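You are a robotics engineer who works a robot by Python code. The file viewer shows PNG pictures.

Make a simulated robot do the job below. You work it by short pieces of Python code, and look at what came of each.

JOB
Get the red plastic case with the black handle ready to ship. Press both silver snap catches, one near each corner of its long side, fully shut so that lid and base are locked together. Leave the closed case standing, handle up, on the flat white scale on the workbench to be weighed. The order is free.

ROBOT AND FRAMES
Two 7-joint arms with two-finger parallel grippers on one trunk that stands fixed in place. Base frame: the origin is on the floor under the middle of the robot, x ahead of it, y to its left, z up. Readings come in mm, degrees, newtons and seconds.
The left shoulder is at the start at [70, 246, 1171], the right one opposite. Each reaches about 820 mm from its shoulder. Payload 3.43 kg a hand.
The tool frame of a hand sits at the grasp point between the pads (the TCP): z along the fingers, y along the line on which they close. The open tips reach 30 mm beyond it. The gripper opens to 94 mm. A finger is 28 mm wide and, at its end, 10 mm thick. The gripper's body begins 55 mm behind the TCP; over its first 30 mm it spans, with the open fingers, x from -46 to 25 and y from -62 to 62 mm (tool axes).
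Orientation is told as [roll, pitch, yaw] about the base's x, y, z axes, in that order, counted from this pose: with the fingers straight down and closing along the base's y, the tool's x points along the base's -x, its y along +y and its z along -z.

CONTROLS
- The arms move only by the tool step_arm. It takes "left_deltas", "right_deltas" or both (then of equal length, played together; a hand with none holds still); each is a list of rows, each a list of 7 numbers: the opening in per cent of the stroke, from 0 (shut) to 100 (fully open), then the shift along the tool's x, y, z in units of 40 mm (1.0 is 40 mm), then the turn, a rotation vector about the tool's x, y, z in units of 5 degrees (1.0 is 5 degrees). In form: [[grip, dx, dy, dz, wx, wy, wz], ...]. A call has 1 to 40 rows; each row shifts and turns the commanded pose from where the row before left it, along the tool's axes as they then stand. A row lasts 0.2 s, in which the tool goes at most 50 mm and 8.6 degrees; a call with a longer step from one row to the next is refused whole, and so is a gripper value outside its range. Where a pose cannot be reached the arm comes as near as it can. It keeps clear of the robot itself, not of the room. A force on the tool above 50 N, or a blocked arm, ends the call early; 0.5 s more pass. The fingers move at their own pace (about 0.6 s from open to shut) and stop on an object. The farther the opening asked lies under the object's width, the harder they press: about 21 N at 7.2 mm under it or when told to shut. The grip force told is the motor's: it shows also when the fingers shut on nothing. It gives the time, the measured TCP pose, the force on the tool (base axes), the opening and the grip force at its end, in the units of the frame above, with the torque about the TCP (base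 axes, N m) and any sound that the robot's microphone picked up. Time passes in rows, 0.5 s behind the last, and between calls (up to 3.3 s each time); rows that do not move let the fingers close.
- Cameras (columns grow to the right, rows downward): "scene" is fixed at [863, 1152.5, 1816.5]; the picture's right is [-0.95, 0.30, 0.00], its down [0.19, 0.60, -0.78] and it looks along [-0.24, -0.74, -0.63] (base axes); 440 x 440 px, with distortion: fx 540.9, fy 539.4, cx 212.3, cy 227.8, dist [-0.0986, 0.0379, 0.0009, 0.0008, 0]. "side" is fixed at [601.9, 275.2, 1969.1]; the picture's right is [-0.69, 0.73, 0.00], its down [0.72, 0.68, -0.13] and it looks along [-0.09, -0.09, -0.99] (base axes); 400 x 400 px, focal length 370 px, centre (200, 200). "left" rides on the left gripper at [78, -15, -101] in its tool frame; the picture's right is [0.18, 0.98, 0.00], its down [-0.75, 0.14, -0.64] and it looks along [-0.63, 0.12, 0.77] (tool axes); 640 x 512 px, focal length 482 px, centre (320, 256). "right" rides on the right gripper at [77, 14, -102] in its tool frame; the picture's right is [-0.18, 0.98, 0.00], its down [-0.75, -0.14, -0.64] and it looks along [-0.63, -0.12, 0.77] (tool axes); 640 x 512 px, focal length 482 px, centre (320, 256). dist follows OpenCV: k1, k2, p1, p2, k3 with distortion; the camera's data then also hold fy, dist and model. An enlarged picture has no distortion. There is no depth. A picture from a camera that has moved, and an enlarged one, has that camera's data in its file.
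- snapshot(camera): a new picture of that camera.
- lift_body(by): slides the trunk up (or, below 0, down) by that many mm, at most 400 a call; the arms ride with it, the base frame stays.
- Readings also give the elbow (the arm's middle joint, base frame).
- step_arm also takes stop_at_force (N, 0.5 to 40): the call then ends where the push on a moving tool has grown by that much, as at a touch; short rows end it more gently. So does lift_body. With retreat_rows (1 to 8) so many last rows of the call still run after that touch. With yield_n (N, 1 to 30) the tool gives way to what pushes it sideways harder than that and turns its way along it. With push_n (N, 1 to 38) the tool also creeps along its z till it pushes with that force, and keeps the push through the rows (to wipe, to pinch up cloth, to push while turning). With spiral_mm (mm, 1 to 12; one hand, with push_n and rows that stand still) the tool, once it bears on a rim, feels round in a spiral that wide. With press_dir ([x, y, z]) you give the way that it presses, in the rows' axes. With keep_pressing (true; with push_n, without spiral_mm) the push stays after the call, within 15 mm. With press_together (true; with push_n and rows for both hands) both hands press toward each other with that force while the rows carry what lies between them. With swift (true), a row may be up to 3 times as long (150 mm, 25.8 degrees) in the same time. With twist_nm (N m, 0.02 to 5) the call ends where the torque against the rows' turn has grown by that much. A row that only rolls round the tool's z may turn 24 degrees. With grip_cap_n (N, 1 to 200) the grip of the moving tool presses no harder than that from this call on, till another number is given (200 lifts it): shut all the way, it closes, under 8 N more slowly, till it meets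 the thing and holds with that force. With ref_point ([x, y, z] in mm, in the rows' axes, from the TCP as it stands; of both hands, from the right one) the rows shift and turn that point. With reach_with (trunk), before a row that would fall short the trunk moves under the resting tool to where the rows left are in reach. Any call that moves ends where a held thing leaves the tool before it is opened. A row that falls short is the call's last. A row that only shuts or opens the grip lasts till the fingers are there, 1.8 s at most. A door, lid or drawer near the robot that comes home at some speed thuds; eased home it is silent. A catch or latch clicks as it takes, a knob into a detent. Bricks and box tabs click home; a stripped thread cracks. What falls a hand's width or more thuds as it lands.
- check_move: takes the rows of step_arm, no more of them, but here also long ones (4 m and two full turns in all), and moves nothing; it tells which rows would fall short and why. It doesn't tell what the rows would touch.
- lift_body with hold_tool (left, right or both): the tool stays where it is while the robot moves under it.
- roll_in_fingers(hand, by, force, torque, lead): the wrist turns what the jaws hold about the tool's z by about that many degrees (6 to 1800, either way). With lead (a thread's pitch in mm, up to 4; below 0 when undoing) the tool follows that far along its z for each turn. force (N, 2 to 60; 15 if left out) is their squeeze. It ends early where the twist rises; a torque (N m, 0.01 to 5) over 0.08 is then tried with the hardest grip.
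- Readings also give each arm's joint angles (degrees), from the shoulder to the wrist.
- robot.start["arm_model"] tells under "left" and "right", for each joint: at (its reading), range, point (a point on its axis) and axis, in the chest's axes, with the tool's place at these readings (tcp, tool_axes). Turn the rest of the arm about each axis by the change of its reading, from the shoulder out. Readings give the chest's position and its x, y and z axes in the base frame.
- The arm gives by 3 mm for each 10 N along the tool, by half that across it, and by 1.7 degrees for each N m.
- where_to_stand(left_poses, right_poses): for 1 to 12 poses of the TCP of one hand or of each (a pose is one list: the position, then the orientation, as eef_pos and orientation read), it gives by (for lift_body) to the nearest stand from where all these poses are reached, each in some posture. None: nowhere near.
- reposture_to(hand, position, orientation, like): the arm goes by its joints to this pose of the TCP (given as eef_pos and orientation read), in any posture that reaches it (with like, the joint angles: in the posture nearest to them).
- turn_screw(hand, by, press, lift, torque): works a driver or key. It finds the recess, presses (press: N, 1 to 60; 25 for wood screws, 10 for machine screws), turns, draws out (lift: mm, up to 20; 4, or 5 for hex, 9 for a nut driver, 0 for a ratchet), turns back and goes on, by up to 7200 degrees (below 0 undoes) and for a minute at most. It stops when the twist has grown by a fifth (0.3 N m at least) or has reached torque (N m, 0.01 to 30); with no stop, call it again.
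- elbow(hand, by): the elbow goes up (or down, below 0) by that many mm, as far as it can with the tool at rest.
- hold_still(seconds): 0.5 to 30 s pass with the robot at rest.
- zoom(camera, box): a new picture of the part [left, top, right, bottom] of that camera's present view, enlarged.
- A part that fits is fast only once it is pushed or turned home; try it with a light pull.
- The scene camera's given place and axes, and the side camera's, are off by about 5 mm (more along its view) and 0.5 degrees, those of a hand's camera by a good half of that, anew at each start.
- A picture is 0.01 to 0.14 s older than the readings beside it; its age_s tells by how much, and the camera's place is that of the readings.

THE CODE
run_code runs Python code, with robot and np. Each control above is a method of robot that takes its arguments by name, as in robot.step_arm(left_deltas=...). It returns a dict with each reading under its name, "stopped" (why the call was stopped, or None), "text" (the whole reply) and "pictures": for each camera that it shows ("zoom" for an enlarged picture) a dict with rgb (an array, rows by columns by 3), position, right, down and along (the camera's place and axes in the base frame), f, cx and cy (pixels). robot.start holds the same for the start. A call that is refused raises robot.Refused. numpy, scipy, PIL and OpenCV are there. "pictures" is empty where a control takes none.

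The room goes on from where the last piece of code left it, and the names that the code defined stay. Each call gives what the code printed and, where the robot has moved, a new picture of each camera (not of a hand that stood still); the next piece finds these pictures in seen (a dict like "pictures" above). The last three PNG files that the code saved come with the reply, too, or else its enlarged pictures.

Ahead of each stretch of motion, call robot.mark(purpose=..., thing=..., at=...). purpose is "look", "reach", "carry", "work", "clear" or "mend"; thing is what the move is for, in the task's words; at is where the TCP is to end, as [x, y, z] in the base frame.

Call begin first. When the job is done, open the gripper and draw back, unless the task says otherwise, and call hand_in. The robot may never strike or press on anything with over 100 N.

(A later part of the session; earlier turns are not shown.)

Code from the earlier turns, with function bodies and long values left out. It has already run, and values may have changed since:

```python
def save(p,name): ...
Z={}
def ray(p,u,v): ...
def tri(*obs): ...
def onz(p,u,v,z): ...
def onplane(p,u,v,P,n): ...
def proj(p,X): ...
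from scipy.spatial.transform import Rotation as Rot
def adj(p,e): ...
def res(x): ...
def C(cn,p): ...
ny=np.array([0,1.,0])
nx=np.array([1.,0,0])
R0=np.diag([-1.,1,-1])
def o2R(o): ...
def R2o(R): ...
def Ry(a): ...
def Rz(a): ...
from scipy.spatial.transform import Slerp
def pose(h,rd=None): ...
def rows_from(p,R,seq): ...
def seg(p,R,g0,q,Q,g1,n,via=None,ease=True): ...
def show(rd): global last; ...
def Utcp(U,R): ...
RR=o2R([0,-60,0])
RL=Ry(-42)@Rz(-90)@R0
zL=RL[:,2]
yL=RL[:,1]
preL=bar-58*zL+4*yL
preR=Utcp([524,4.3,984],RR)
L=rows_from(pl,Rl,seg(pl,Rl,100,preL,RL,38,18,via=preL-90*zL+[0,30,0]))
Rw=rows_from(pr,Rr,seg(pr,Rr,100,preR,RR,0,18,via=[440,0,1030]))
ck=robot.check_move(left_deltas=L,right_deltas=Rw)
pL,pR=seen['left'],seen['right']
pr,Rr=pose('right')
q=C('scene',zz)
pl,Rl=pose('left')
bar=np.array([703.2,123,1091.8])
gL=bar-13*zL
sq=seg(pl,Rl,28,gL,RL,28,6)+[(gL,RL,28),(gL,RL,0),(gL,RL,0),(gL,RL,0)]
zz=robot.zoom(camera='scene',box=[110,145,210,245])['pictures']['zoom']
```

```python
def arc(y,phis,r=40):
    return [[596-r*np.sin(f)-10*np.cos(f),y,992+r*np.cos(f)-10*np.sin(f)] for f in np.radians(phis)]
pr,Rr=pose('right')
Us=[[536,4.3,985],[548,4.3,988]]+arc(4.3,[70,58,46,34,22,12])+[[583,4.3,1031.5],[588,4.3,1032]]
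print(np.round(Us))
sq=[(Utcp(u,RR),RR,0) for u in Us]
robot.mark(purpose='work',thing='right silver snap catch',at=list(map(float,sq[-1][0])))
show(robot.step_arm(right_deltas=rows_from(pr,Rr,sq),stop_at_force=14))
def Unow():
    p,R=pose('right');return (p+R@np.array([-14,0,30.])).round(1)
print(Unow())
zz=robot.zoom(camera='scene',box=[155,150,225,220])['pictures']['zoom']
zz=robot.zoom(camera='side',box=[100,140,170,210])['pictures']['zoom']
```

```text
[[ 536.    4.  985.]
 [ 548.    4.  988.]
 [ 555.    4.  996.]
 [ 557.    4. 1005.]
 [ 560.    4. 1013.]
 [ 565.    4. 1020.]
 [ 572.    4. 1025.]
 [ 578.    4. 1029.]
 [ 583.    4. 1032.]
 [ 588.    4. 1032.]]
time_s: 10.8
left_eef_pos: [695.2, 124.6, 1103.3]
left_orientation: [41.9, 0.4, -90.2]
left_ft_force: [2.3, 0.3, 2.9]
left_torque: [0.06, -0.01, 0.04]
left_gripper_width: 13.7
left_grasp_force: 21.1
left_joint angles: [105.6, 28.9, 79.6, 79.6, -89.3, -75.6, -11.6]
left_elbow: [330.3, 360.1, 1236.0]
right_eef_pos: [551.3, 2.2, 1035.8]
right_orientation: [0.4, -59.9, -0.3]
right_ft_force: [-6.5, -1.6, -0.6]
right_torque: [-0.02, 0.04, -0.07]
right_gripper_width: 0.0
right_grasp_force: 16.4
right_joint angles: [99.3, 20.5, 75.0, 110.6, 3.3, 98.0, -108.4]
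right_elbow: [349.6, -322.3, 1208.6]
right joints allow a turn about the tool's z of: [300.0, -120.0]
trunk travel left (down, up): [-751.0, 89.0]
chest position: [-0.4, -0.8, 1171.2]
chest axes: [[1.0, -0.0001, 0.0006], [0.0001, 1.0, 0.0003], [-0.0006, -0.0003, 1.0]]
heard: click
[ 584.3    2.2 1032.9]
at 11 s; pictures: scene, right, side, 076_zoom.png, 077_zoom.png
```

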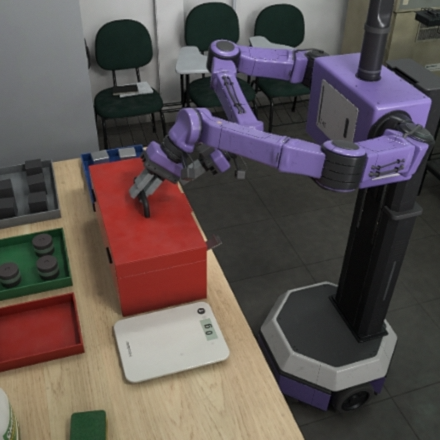

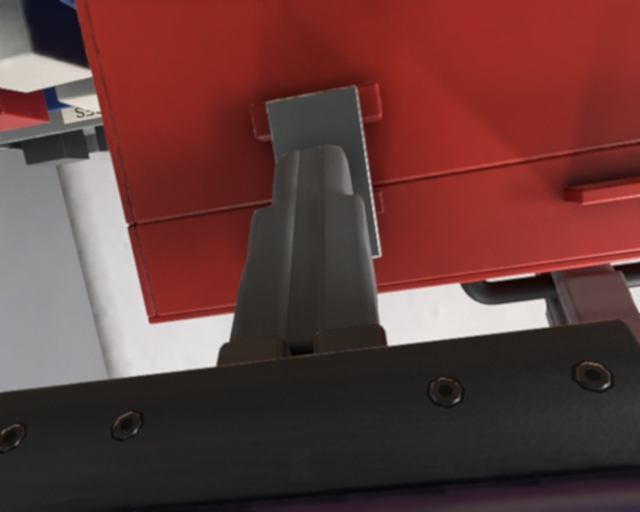

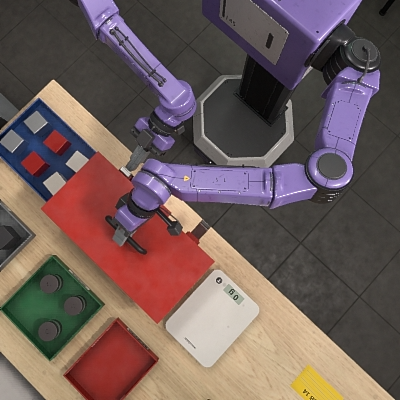

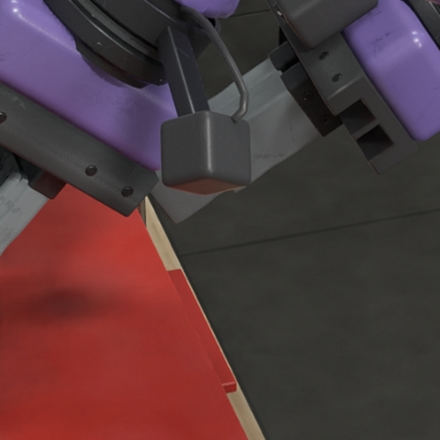

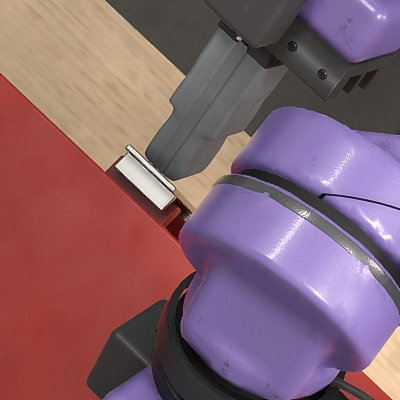

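```python
q=C('side',zz)
print('lever top',onz(q,127,146,1045),onz(q,175,191,1045),'hook end',onz(q,115,166,1036),onz(q,162,211,1036),'lid edge',onz(q,105,171,1060.3),onz(q,20,91,1060.3),'lug outer',onz(q,192,211,998))
pR=seen['right']
for x in (585,587,589):
    print(x,[onplane(pR,*uv,[x,0,0],nx) for uv in[(266,101),(356,86),(381,256)]])
Z['Rshut']=robot.zoom(camera='side',box=[114,159,142,187])['pictures']['zoom']
pr,Rr=pose('right')
RR2=o2R([0,-60,18])
endR=Utcp([526,238,984],RR2)
def bez(P,Ra,Rb,n,g):
    sl=Slerp([0,1],Rot.from_matrix([Ra,Rb]));P=np.array(P,float);out=[]
    for i in range(1,n+1):
        t=i/n;t=min(1,.5*t+.5*(3*t*t-2*t**3))
        out.append(((1-t)**3*P[0]+3*t*(1-t)**2*P[1]+3*t*t*(1-t)*P[2]+t**3*P[3],sl(t).as_matrix(),g))
    return out
sq1=bez([pr,pr+[-70,0,0],endR+[-30,-40,0],endR],Rr,RR2,13,0)
Us=[[536,241,985],[546,243,988]]+arc(243.7,[70,58,46,34,22,12])+[[583,243.7,1031.5],[587,243.7,1032]]
sq2=[(Utcp(u,RR2),RR2,0) for u in Us]
print(robot.check_move(right_deltas=rows_from(pr,Rr,sq1+sq2))['text'])
for yw in (8,12,15):
    Q=o2R([0,-60,yw]);e=Utcp([526,238,984],Q)
    print(yw,robot.check_move(right_deltas=rows_from(pr,Rr,bez([pr,pr+[-70,0,0],e+[-30,-40,0],e],Rr,Q,13,0)+[(Utcp(u,Q),Q,0) for u in Us]))['text'])
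```

```text
lever top [ 587.3  -11.  1045. ] [ 587.1   18.7 1045. ] hook end [ 597.3  -11.3 1036. ] [ 597.4   18.4 1036. ] lid edge [ 602.    -5.4 1060.3] [ 602.2  -57.7 1060.3] lug outer [587.7  18.  998. ]
585 [array([585. , -11.6, 991.8]), array([585. ,  17.7, 992.4]), array([ 585. ,   17.7, 1047.7])]
587 [array([587. , -11.9, 991.5]), array([587. ,  17.7, 992.1]), array([ 587. ,   17.7, 1048. ])]
589 [array([589. , -12.3, 991.2]), array([589. ,  17.7, 991.8]), array([ 589. ,   17.8, 1048.4])]
every row is in reach
8 every row is in reach
12 every row is in reach
15 every row is in reach
at 11 s; pictures: scene, side, 079_zoom.png
```

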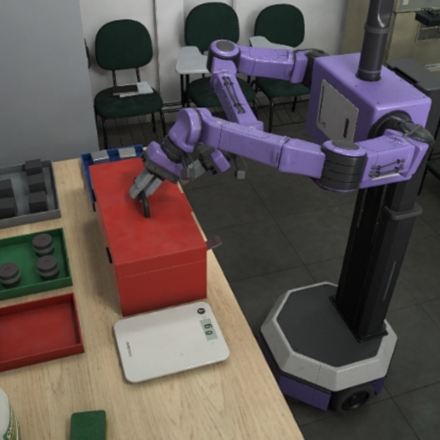

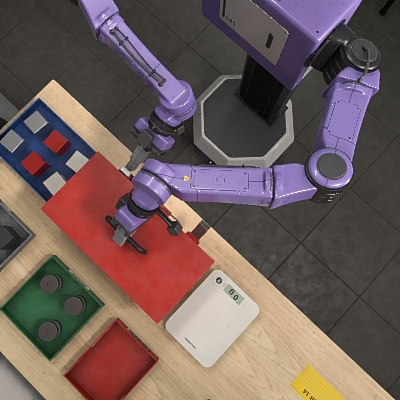

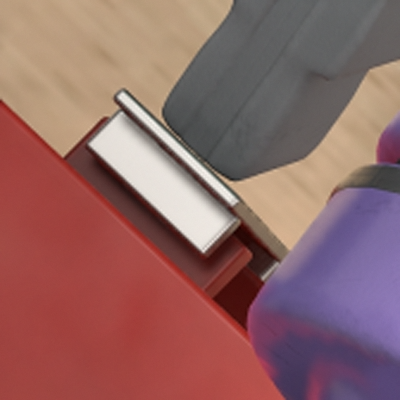

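```python
q=C('side',Z['Rshut']);print('lever top/bottom',onz(q,237,202,1047),onz(q,276,263,992))
RR2=o2R([0,-60,13]);endR=Utcp([526,240,984],RR2)
pr,Rr=pose('right')
sq1=bez([pr,pr+[-70,0,0],endR+[-30,-40,0],endR],Rr,RR2,13,0)
robot.mark(purpose='reach',thing='left silver snap catch',at=list(map(float,endR)))
show(robot.step_arm(right_deltas=rows_from(pr,Rr,sq1)));print(endR,Unow())
zz=robot.zoom(camera='scene',box=[165,170,275,280])['pictures']['zoom']
zz=robot.zoom(camera='side',box=[114,159,142,187])['pictures']['zoom']
```

```text
lever top/bottom [ 586.7   18.7 1047. ] [589.1  16.8 992. ]
time_s: 13.9
left_eef_pos: [695.2, 124.6, 1103.3]
left_orientation: [42.0, 0.4, -90.2]
left_ft_force: [-0.4, -0.7, -0.3]
left_torque: [0.07, 0.01, 0.05]
left_gripper_width: 13.7
left_grasp_force: 21.2
left_joint angles: [105.6, 28.8, 79.4, 79.8, -89.5, -75.7, -11.2]
left_elbow: [329.4, 360.6, 1239.2]
right_eef_pos: [495.9, 232.7, 986.0]
right_orientation: [-0.2, -60.0, 13.3]
right_ft_force: [0.8, 0.1, -0.4]
right_torque: [0.02, 0.02, 0.0]
right_gripper_width: 0.0
right_grasp_force: 16.4
right_joint angles: [88.2, -17.6, 76.2, 77.8, 1.9, 91.8, -109.4]
right_elbow: [339.0, -130.9, 1159.4]
right joints allow a turn about the tool's z of: [140.0, -70.0]
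trunk travel left (down, up): [-751.0, 89.0]
chest position: [-0.1, 0.1, 1171.2]
chest axes: [[1.0, 0.0, -0.0001], [0.0, 1.0, 0.0001], [0.0001, -0.0001, 1.0]]
[493.86453268 232.58094279 986.87564435] [528.  240.2 983.1]
at 14 s; pictures: scene, right, side, 086_zoom.png, 087_zoom.png
```

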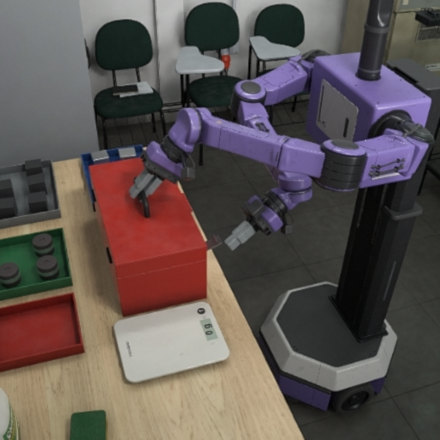

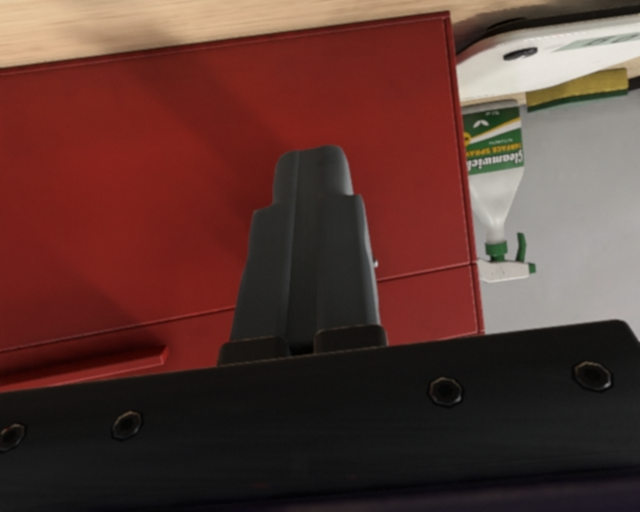

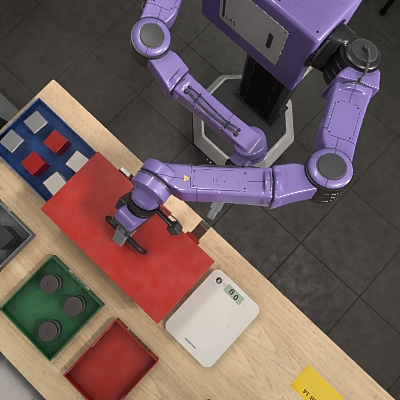

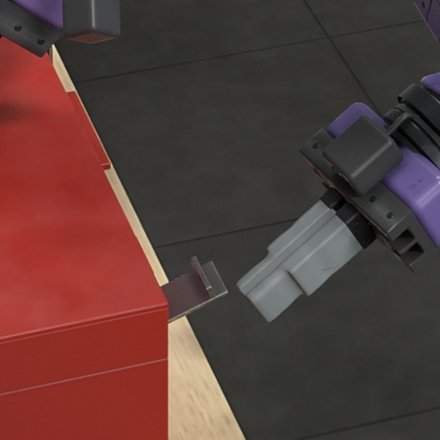

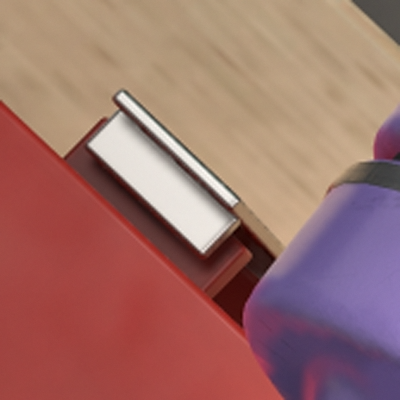

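```python
pr,Rr=pose('right')
Us=[[537,242,985],[546,244,988]]+arc(245,[70,58,46,34,22,12])+[[583,245,1031.5],[587,245,1032]]
sq=[(Utcp(u,RR2),RR2,0) for u in Us]
robot.mark(purpose='work',thing='left silver snap catch',at=list(map(float,sq[-1][0])))
show(robot.step_arm(right_deltas=rows_from(pr,Rr,sq),stop_at_force=14))
print(Unow())
zz1=robot.zoom(camera='scene',box=[180,205,240,265])['pictures']['zoom']
zz=robot.zoom(camera='side',box=[178,222,206,250])['pictures']['zoom']
```

```text
time_s: 17.7
left_eef_pos: [694.2, 125.6, 1102.3]
left_orientation: [42.1, 0.5, -90.5]
left_ft_force: [4.5, -0.3, 0.1]
left_torque: [0.19, 0.04, -0.05]
left_gripper_width: 13.7
left_grasp_force: 20.8
left_joint angles: [105.7, 28.8, 79.6, 79.5, -89.2, -75.7, -11.8]
left_elbow: [330.6, 359.2, 1238.1]
right_eef_pos: [552.2, 238.7, 1033.5]
right_orientation: [0.0, -59.7, 13.2]
right_ft_force: [-7.4, -0.6, -0.7]
right_torque: [-0.01, 0.02, -0.02]
right_gripper_width: 0.0
right_grasp_force: 16.6
right_joint angles: [89.8, -18.2, 83.0, 67.1, 7.8, 84.6, -117.9]
right_elbow: [335.9, -130.6, 1166.7]
right joints allow a turn about the tool's z of: [130.0, -70.0]
trunk travel left (down, up): [-751.0, 89.0]
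chest position: [0.5, -1.4, 1169.3]
chest axes: [[1.0, 0.0, 0.0], [0.0, 1.0, 0.0], [0.0, 0.0, 1.0]]
heard: click
[ 584.3  246.2 1030.5]
at 18 s; pictures: scene, right, side, 090_zoom.png, 091_zoom.png
```

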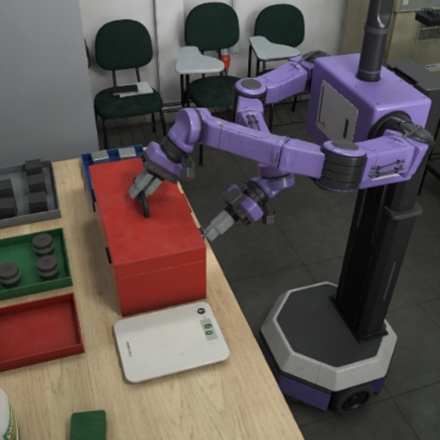

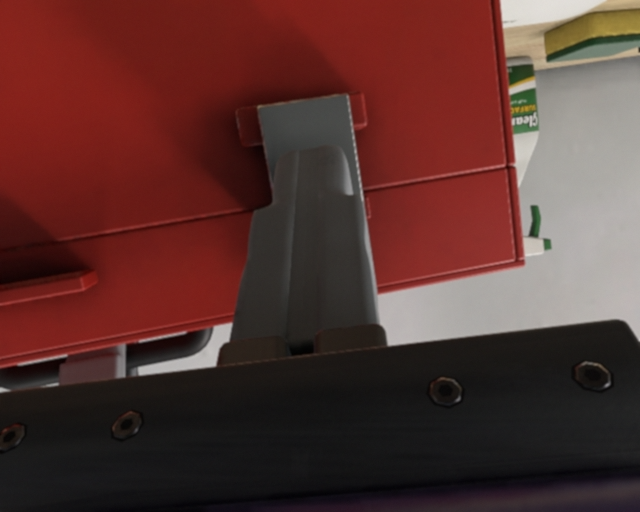

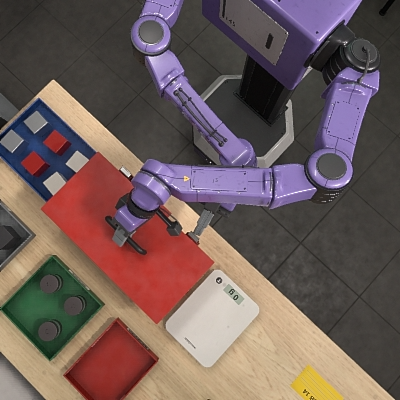

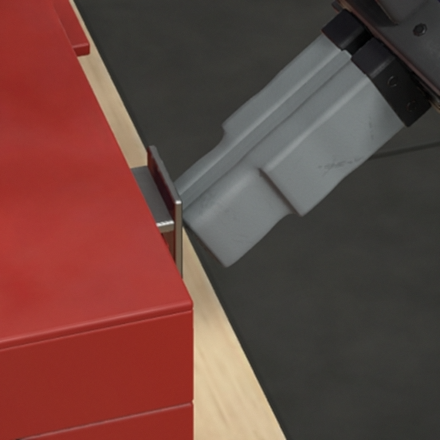

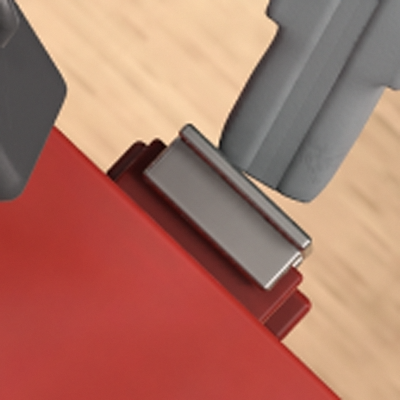

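```python
q=C('side',zz);print('lever top',onz(q,186,128,1047),onz(q,308,245,1047),'hook end',onz(q,145,173,1036),onz(q,267,291,1036),'lid edge',onz(q,264,323,1060.3))
pr,Rr=pose('right');e=np.array([450,110,1020.])
sq=seg(pr,Rr,0,e,RR2,100,8,via=pr+[-75,-15,0])
sq=[(p_,R_,g_) for (p_,R_,_),g_ in zip(sq,[0,0,25,50,75,100,100,100])]
rows=rows_from(pr,Rr,sq);ck=robot.check_move(right_deltas=rows)['text'];print(ck)
if 'every row' in ck:
    robot.mark(purpose='clear',thing='left silver snap catch',at=list(map(float,e)))
    show(robot.step_arm(right_deltas=rows))
zz=robot.zoom(camera='side',box=[178,222,206,250])['pictures']['zoom']
```

```text
lever top [ 587.9  229.6 1047. ] [ 588.1  258.8 1047. ] hook end [ 598.3  229.2 1036. ] [ 598.6  258.8 1036. ] lid edge [ 603.   262.6 1060.3]
every row is in reach
time_s: 19.8
left_eef_pos: [694.1, 125.6, 1102.3]
left_orientation: [42.1, 0.4, -90.6]
left_ft_force: [3.5, 0.8, 2.9]
left_torque: [0.07, -0.03, -0.1]
left_gripper_width: 14.0
left_grasp_force: 20.7
left_joint angles: [105.6, 29.0, 79.5, 79.8, -89.6, -75.4, -11.7]
left_elbow: [329.9, 360.9, 1238.3]
right_eef_pos: [454.4, 111.8, 1018.6]
right_orientation: [0.5, -60.4, 12.3]
right_ft_force: [-0.2, 0.3, -0.3]
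right_torque: [-0.03, -0.01, 0.04]
right_gripper_width: 94.1
right_grasp_force: 0.1
right_joint angles: [97.9, 4.8, 75.4, 113.1, -0.8, 103.6, -106.3]
right_elbow: [359.2, -242.1, 1201.9]
right joints allow a turn about the tool's z of: [250.0, -100.0]
trunk travel left (down, up): [-751.0, 89.0]
chest position: [0.5, 0.3, 1171.9]
chest axes: [[1.0, 0.0001, -0.0004], [-0.0001, 1.0, 0.0002], [0.0004, -0.0002, 1.0]]
at 20 s; pictures: scene, right, side, 095_zoom.png
```

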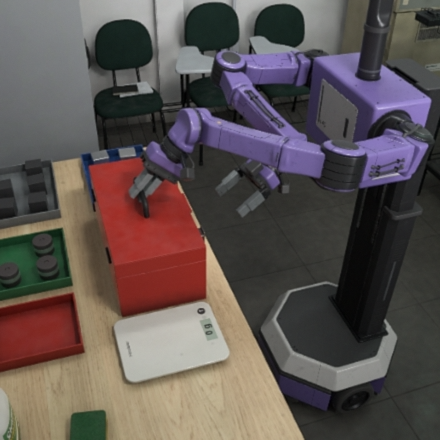

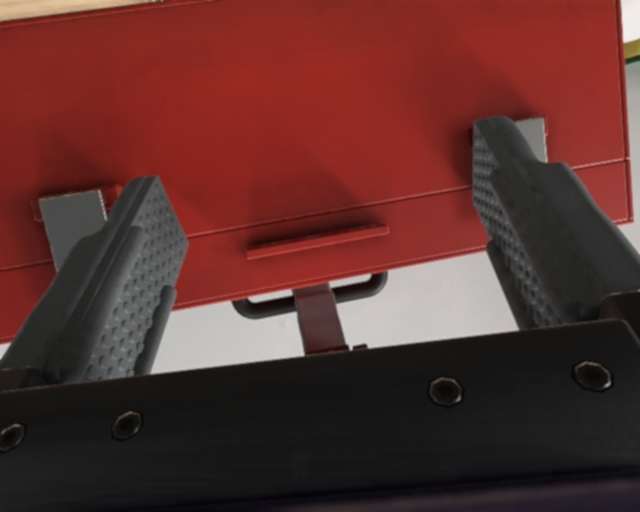

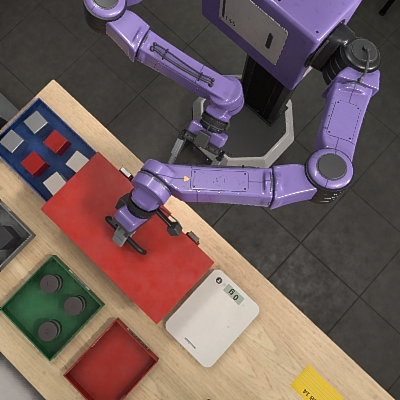

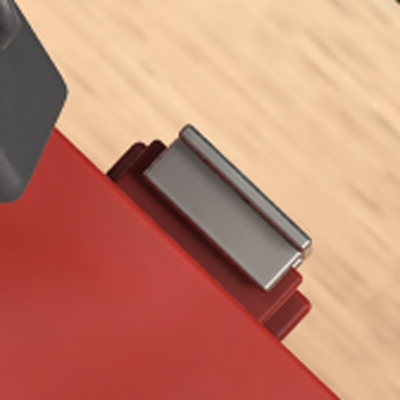

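```python
pl,Rl=pose('left');pl0=pl.copy()
e=pl+[3,0,52]
sq=seg(pl,Rl,0,e,Rl,0,8)
rows=rows_from(pl,Rl,sq)
ck=robot.check_move(left_deltas=rows_from(pl,Rl,sq+seg(e,Rl,0,pl+[48,306,50],Rl,0,12)+[(pl+[48,306,16],Rl,0)]))['text'];print(ck)
if 'every row' in ck:
    robot.mark(purpose='carry',thing='red plastic case',at=list(map(float,e)))
    show(robot.step_arm(left_deltas=rows))
za=robot.zoom(camera='scene',box=[60,125,260,325])['pictures']['zoom']
zb=robot.zoom(camera='side',box=[20,130,260,370])['pictures']['zoom']
```

```text
every row is in reach
time_s: 22.7
left_eef_pos: [697.1, 123.1, 1154.3]
left_orientation: [41.8, 0.3, -90.3]
left_ft_force: [-0.1, 1.0, -17.0]
left_torque: [0.06, 0.07, 0.0]
left_gripper_width: 13.8
left_grasp_force: 20.5
left_joint angles: [109.4, 27.5, 82.7, 76.4, -83.1, -81.2, -13.9]
left_elbow: [325.9, 352.6, 1255.1]
right_eef_pos: [456.9, 111.7, 1019.9]
right_orientation: [0.3, -60.3, 12.2]
right_ft_force: [-0.2, -0.7, 0.8]
right_torque: [-0.05, -0.04, -0.02]
right_gripper_width: 94.1
right_grasp_force: 0.0
right_joint angles: [98.1, 4.8, 75.5, 113.0, -0.6, 103.7, -106.5]
right_elbow: [360.0, -244.3, 1202.2]
left joints allow a turn about the tool's z of: [150.0, -190.0]
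trunk travel left (down, up): [-751.0, 89.0]
chest position: [3.5, 1.7, 1170.3]
chest axes: [[1.0, 0.0, -0.0027], [0.0, 1.0, -0.0005], [0.0027, 0.0005, 1.0]]
at 23 s; pictures: scene, left, side, 099_zoom.png, 100_zoom.png
```

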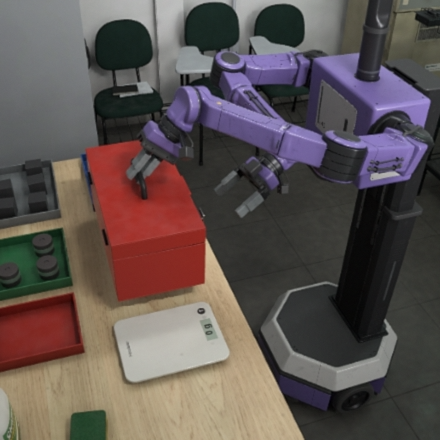

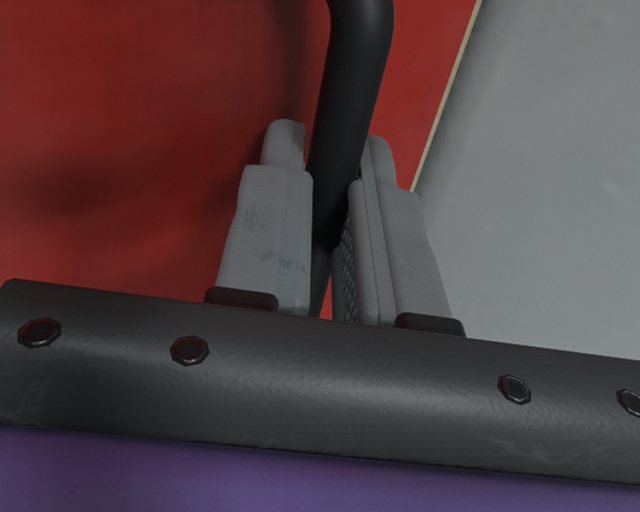

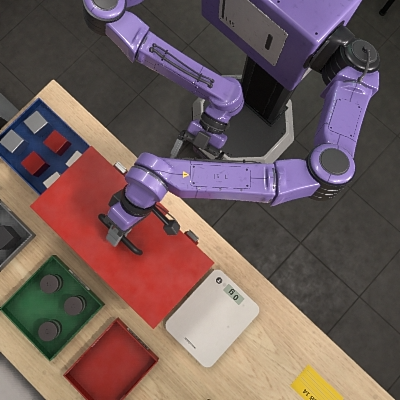

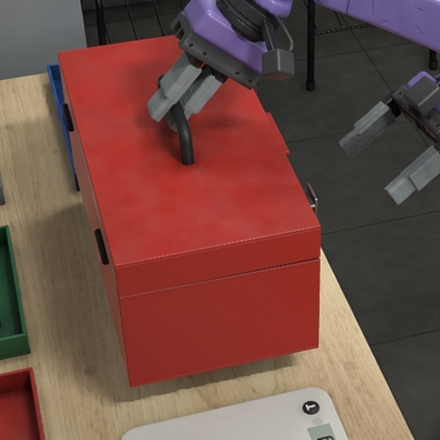

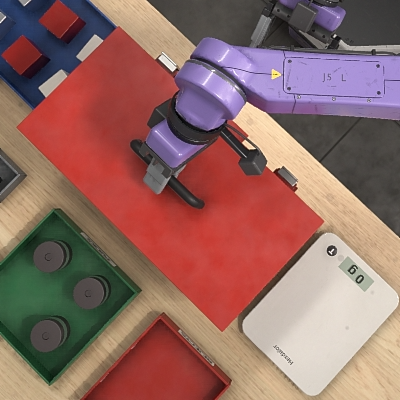

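```python
A,B=C('scene',za),C('side',zb)
tfl=tri((A,320,225),(B,325,222));tbl=tri((A,115,266),(B,222,332));tbr=tri((A,57,52),(B,17,127))
print(tfl,tbl,tbr,onz(B,119,26,1111))
print('bottom',onplane(A,319,347,tfl[0],ny),onplane(A,130,387,tbl[0],ny))
```

```text
(array([ 604.7,  322.5, 1113.1]), [0.1, 0.1]) (array([ 802.8,  321.5, 1112.5]), [1.4, 1.4]) (array([ 802.3,  -77.4, 1112.6]), [0.2, 0.2]) [ 604.2  -77.7 1111. ]
bottom [606.5 322.5 949.7] [804.6 321.5 952. ]
at 23 s; pictures: none, as the robot has not moved
```

```python
pl,Rl=pose('left');pl1=pl.copy()
e=pl+[45,307.5,-14]
sq=bez([pl,pl+[20,100,0],e+[0,-40,14],e],Rl,Rl,16,0)
rows=rows_from(pl,Rl,sq)
ck=robot.check_move(left_deltas=rows)['text'];print(ck)
if 'every row' in ck:
    robot.mark(purpose='carry',thing='red plastic case to the white scale',at=list(map(float,e)))
    show(robot.step_arm(left_deltas=rows));print(e)
za=robot.zoom(camera='scene',box=[30,190,270,430])['pictures']['zoom']
zb=robot.zoom(camera='side',box=[80,200,280,400])['pictures']['zoom']
```

```text
every row is in reach
time_s: 26.4
left_eef_pos: [741.4, 430.7, 1139.6]
left_orientation: [41.9, 0.1, -89.7]
left_ft_force: [-0.2, 0.4, -17.0]
left_torque: [-0.04, 0.06, -0.04]
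left_gripper_width: 13.8
left_grasp_force: 20.4
left_joint angles: [103.4, 47.5, 86.8, 54.4, -73.3, -69.2, -62.6]
left_elbow: [282.2, 440.7, 1217.4]
right_eef_pos: [456.2, 113.4, 1017.7]
right_orientation: [0.1, -60.0, 12.4]
right_ft_force: [-0.1, -0.1, -0.5]
right_torque: [0.03, -0.02, -0.04]
right_gripper_width: 94.1
right_grasp_force: 0.0
right_joint angles: [98.1, 4.8, 75.5, 113.0, -0.6, 103.7, -106.5]
right_elbow: [360.0, -244.3, 1202.2]
left joints allow a turn about the tool's z of: [110.0, -240.0]
trunk travel left (down, up): [-751.0, 89.0]
chest position: [2.9, 1.0, 1171.1]
chest axes: [[1.0, 0.0, -0.0029], [0.0, 1.0, -0.0019], [0.0029, 0.0019, 1.0]]
[ 742.1  430.6 1140.3]
at 26 s; pictures: scene, left, side, 104_zoom.png, 105_zoom.png
```

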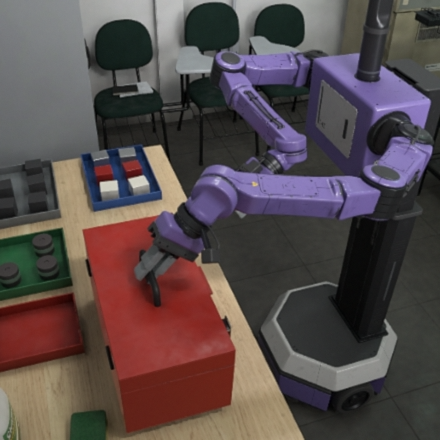

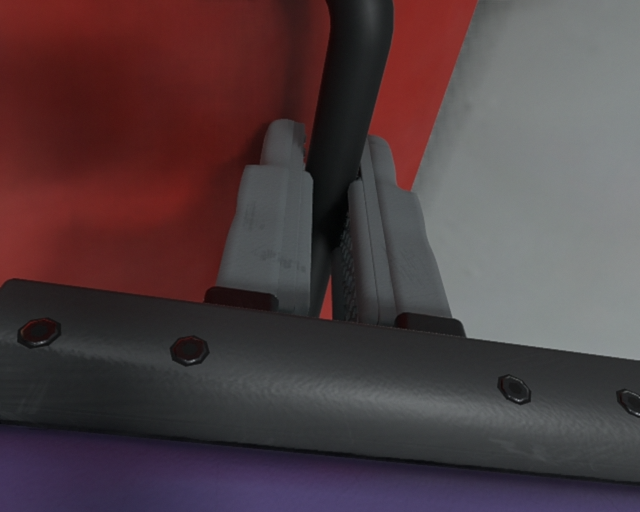

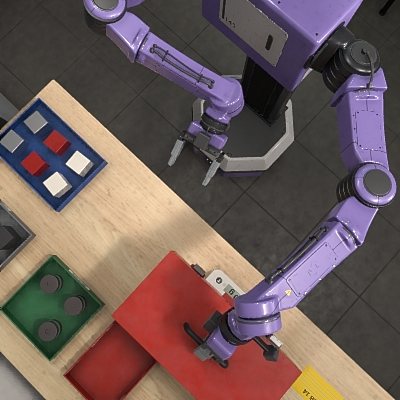

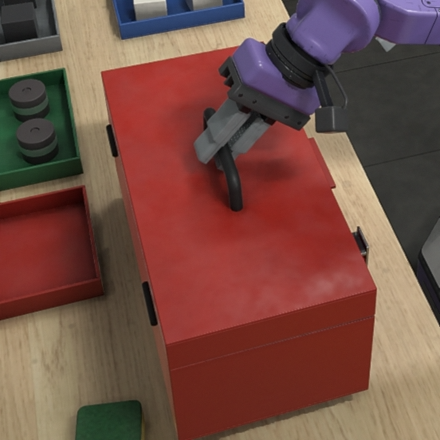

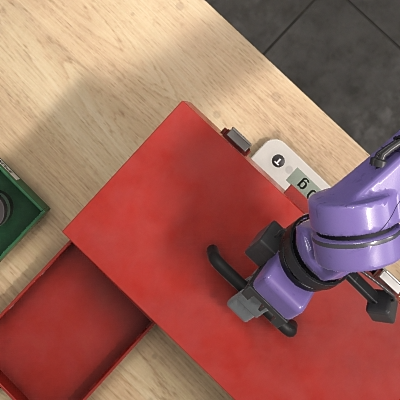

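```python
A,B=C('scene',za),C('side',zb)
cs=[onz(B,183,100,1098),onz(B,63,232,1098),onz(A,376,289,1098),onz(A,166,345,1098)]
print(cs,np.mean(cs,0),'bottom',onz(B,190,103,937),onz(A,368,388,937))
ctr=np.mean(cs,0)
if abs(ctr[0]-749)<5 and abs(ctr[1]-430)<8:
    pl,Rl=pose('left');e=pl+[0,0,-24]
    sq=[(pl+[0,0,-d_],Rl,0) for d_ in(4,8,12,15,17,19,21,22.5,24)]
    robot.mark(purpose='carry',thing='red plastic case onto the white scale',at=list(map(float,pl+[0,0,-19])))
    show(robot.step_arm(left_deltas=rows_from(pl,Rl,sq),stop_at_force=14))
    zb=robot.zoom(camera='side',box=[195,255,255,315])['pictures']['zoom']
```

```text
[array([ 651.7,  229.5, 1098. ]), array([ 851.8,  233.1, 1098. ]), array([ 648.6,  629.9, 1098. ]), array([ 844. ,  631.4, 1098. ])] [ 749.025  430.975 1098.   ] bottom [657.2 230.8 937. ] [651.5 628.8 937. ]
time_s: 29.1
left_eef_pos: [740.4, 431.6, 1122.8]
left_orientation: [42.1, 0.4, -90.2]
left_ft_force: [0.8, 0.2, -7.8]
left_torque: [-0.01, 0.15, 0.04]
left_gripper_width: 13.7
left_grasp_force: 21.0
left_joint angles: [100.7, 48.7, 88.5, 56.1, -75.2, -67.7, -63.0]
left_elbow: [276.3, 444.6, 1208.4]
right_eef_pos: [456.1, 112.3, 1019.2]
right_orientation: [0.2, -60.2, 12.4]
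right_ft_force: [0.3, 0.0, -0.1]
right_torque: [-0.02, -0.01, 0.01]
right_gripper_width: 94.1
right_grasp_force: 0.1
right_joint angles: [98.1, 4.8, 75.6, 113.0, -0.6, 103.8, -106.5]
right_elbow: [360.0, -244.3, 1202.2]
left joints allow a turn about the tool's z of: [110.0, -240.0]
trunk travel left (down, up): [-750.0, 90.0]
chest position: [2.5, 0.5, 1170.6]
chest axes: [[1.0, -0.0001, -0.0016], [0.0001, 1.0, -0.0008], [0.0016, 0.0008, 1.0]]
stopped in row 9 (left hand): the force on the tool changed by as much as was asked; the commanded pose now lies on the row's line, as far along as the tool got
at 29 s; pictures: scene, left, side, 108_zoom.png
```

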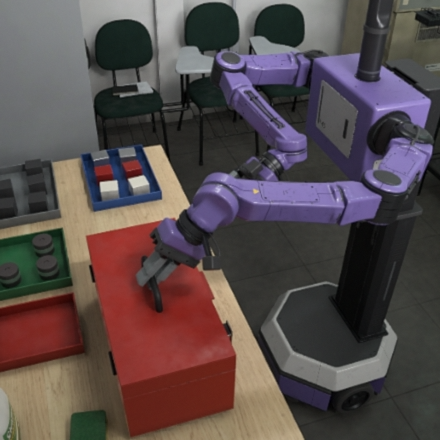

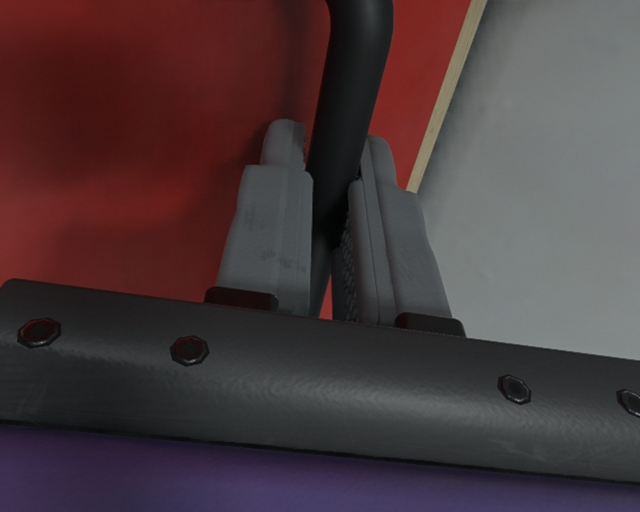

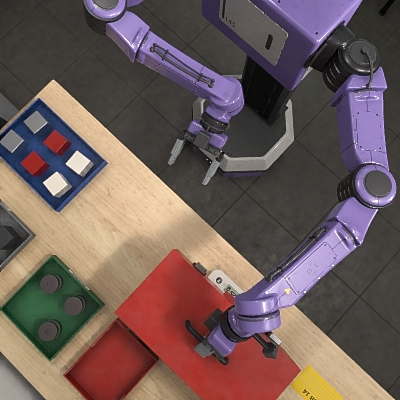

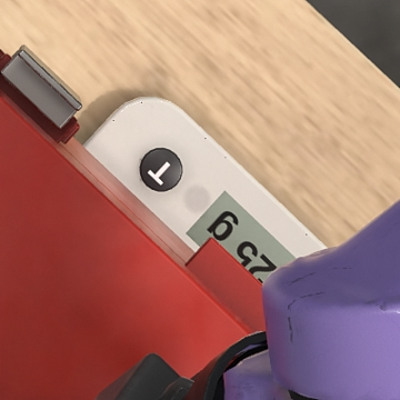

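```python
pl,Rl=pose('left');z=Rl[:,2];p1=pl+[0,0,-2]
e=p1-150*z+[-45,0,0]
sq=[(p1,Rl,0),(p1,Rl,0),(p1,Rl,27),(p1-8*z,Rl,27),(p1-24*z,Rl,27),(p1-48*z,Rl,27),(p1-76*z+[-4,0,0],Rl,55),(p1-104*z+[-14,0,0],Rl,80),(p1-128*z+[-28,0,0],Rl,100),(p1-143*z+[-39,0,0],Rl,100),(e,Rl,100)]
rows=rows_from(pl,Rl,sq)
ck=robot.check_move(left_deltas=rows)['text'];print(ck)
if 'every row' in ck:
    robot.mark(purpose='clear',thing='black handle of the red case',at=list(map(float,e)))
    show(robot.step_arm(left_deltas=rows))
za=robot.zoom(camera='scene',box=[40,200,280,440])['pictures']['zoom']
zb=robot.zoom(camera='side',box=[180,250,300,370])['pictures']['zoom']
zc=robot.zoom(camera='scene',box=[200,305,250,355])['pictures']['zoom']
```

```text
every row is in reach
time_s: 32.8
left_eef_pos: [596.8, 431.3, 1230.3]
left_orientation: [41.9, 0.5, -90.1]
left_ft_force: [-0.2, 0.3, -0.9]
left_torque: [0.0, -0.03, -0.01]
left_gripper_width: 94.0
left_grasp_force: 0.0
left_joint angles: [117.1, 71.0, 89.7, 90.0, -68.6, -90.3, -43.9]
left_elbow: [179.9, 509.7, 1224.7]
right_eef_pos: [455.9, 111.7, 1020.7]
right_orientation: [0.2, -60.3, 12.4]
right_ft_force: [0.4, 0.0, 0.1]
right_torque: [0.02, 0.03, -0.01]
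right_gripper_width: 94.1
right_grasp_force: 0.0
right_joint angles: [98.2, 4.8, 75.6, 113.0, -0.5, 103.8, -106.6]
right_elbow: [360.0, -244.3, 1202.2]
left joints allow a turn about the tool's z of: [130.0, -220.0]
trunk travel left (down, up): [-750.0, 90.0]
chest position: [1.0, 1.3, 1170.8]
chest axes: [[1.0, 0.0, -0.0003], [0.0, 1.0, -0.0003], [0.0003, 0.0003, 1.0]]
at 33 s; pictures: scene, left, side, 112_zoom.png, 113_zoom.png, 114_zoom.png
```

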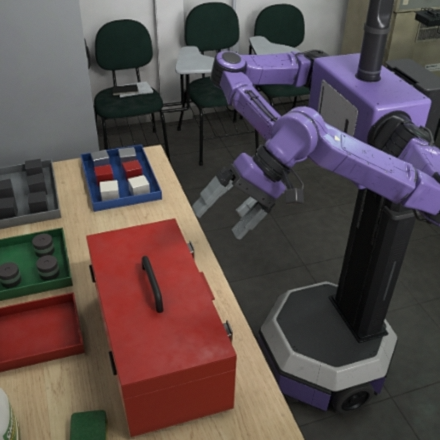

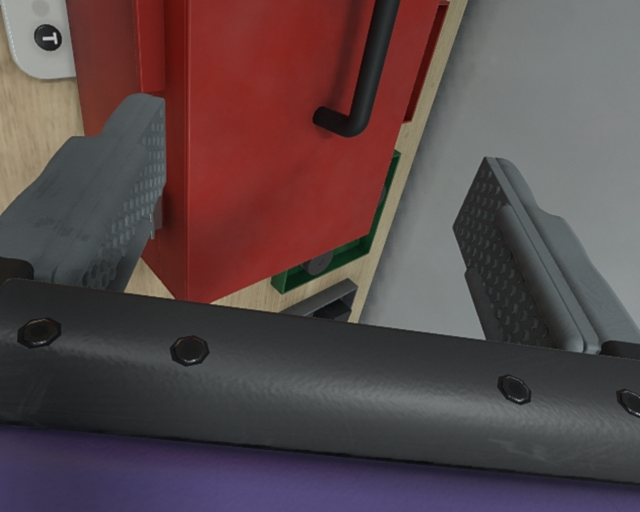

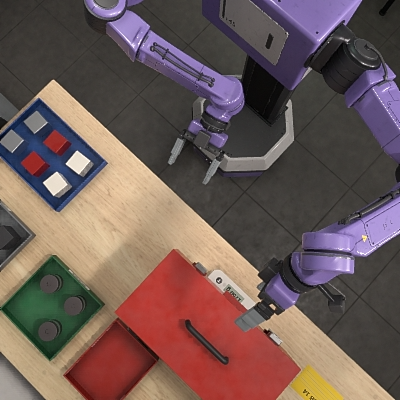

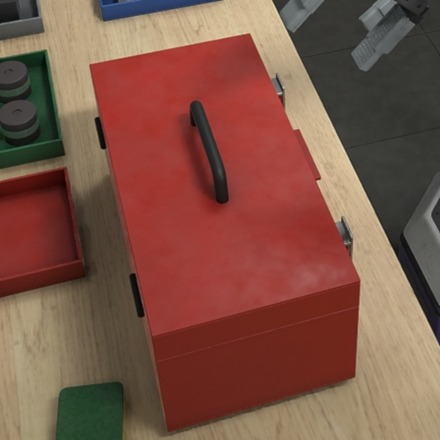

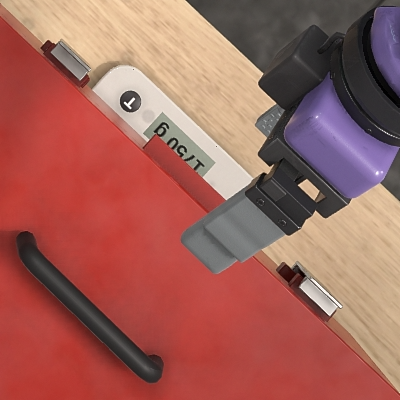

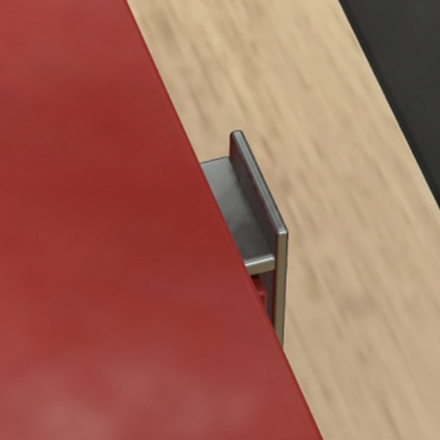

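```python
robot.zoom(camera='scene',box=[170,226,214,270]);robot.zoom(camera='side',box=[188,256,248,316])
```

```text
at 33 s; pictures: 116_zoom.png, 117_zoom.png
```

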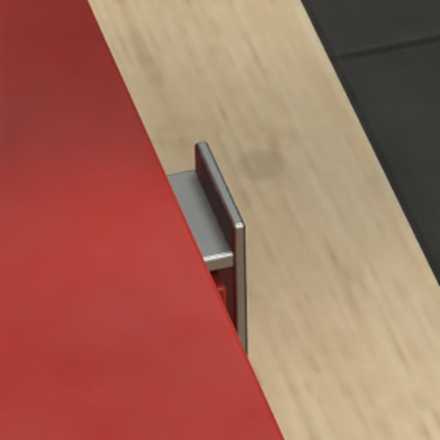

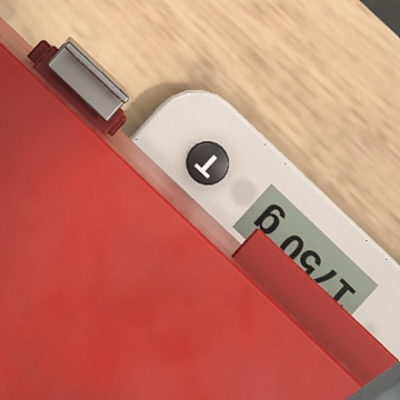

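Request:
hand_in()

```text
Handed in.
```

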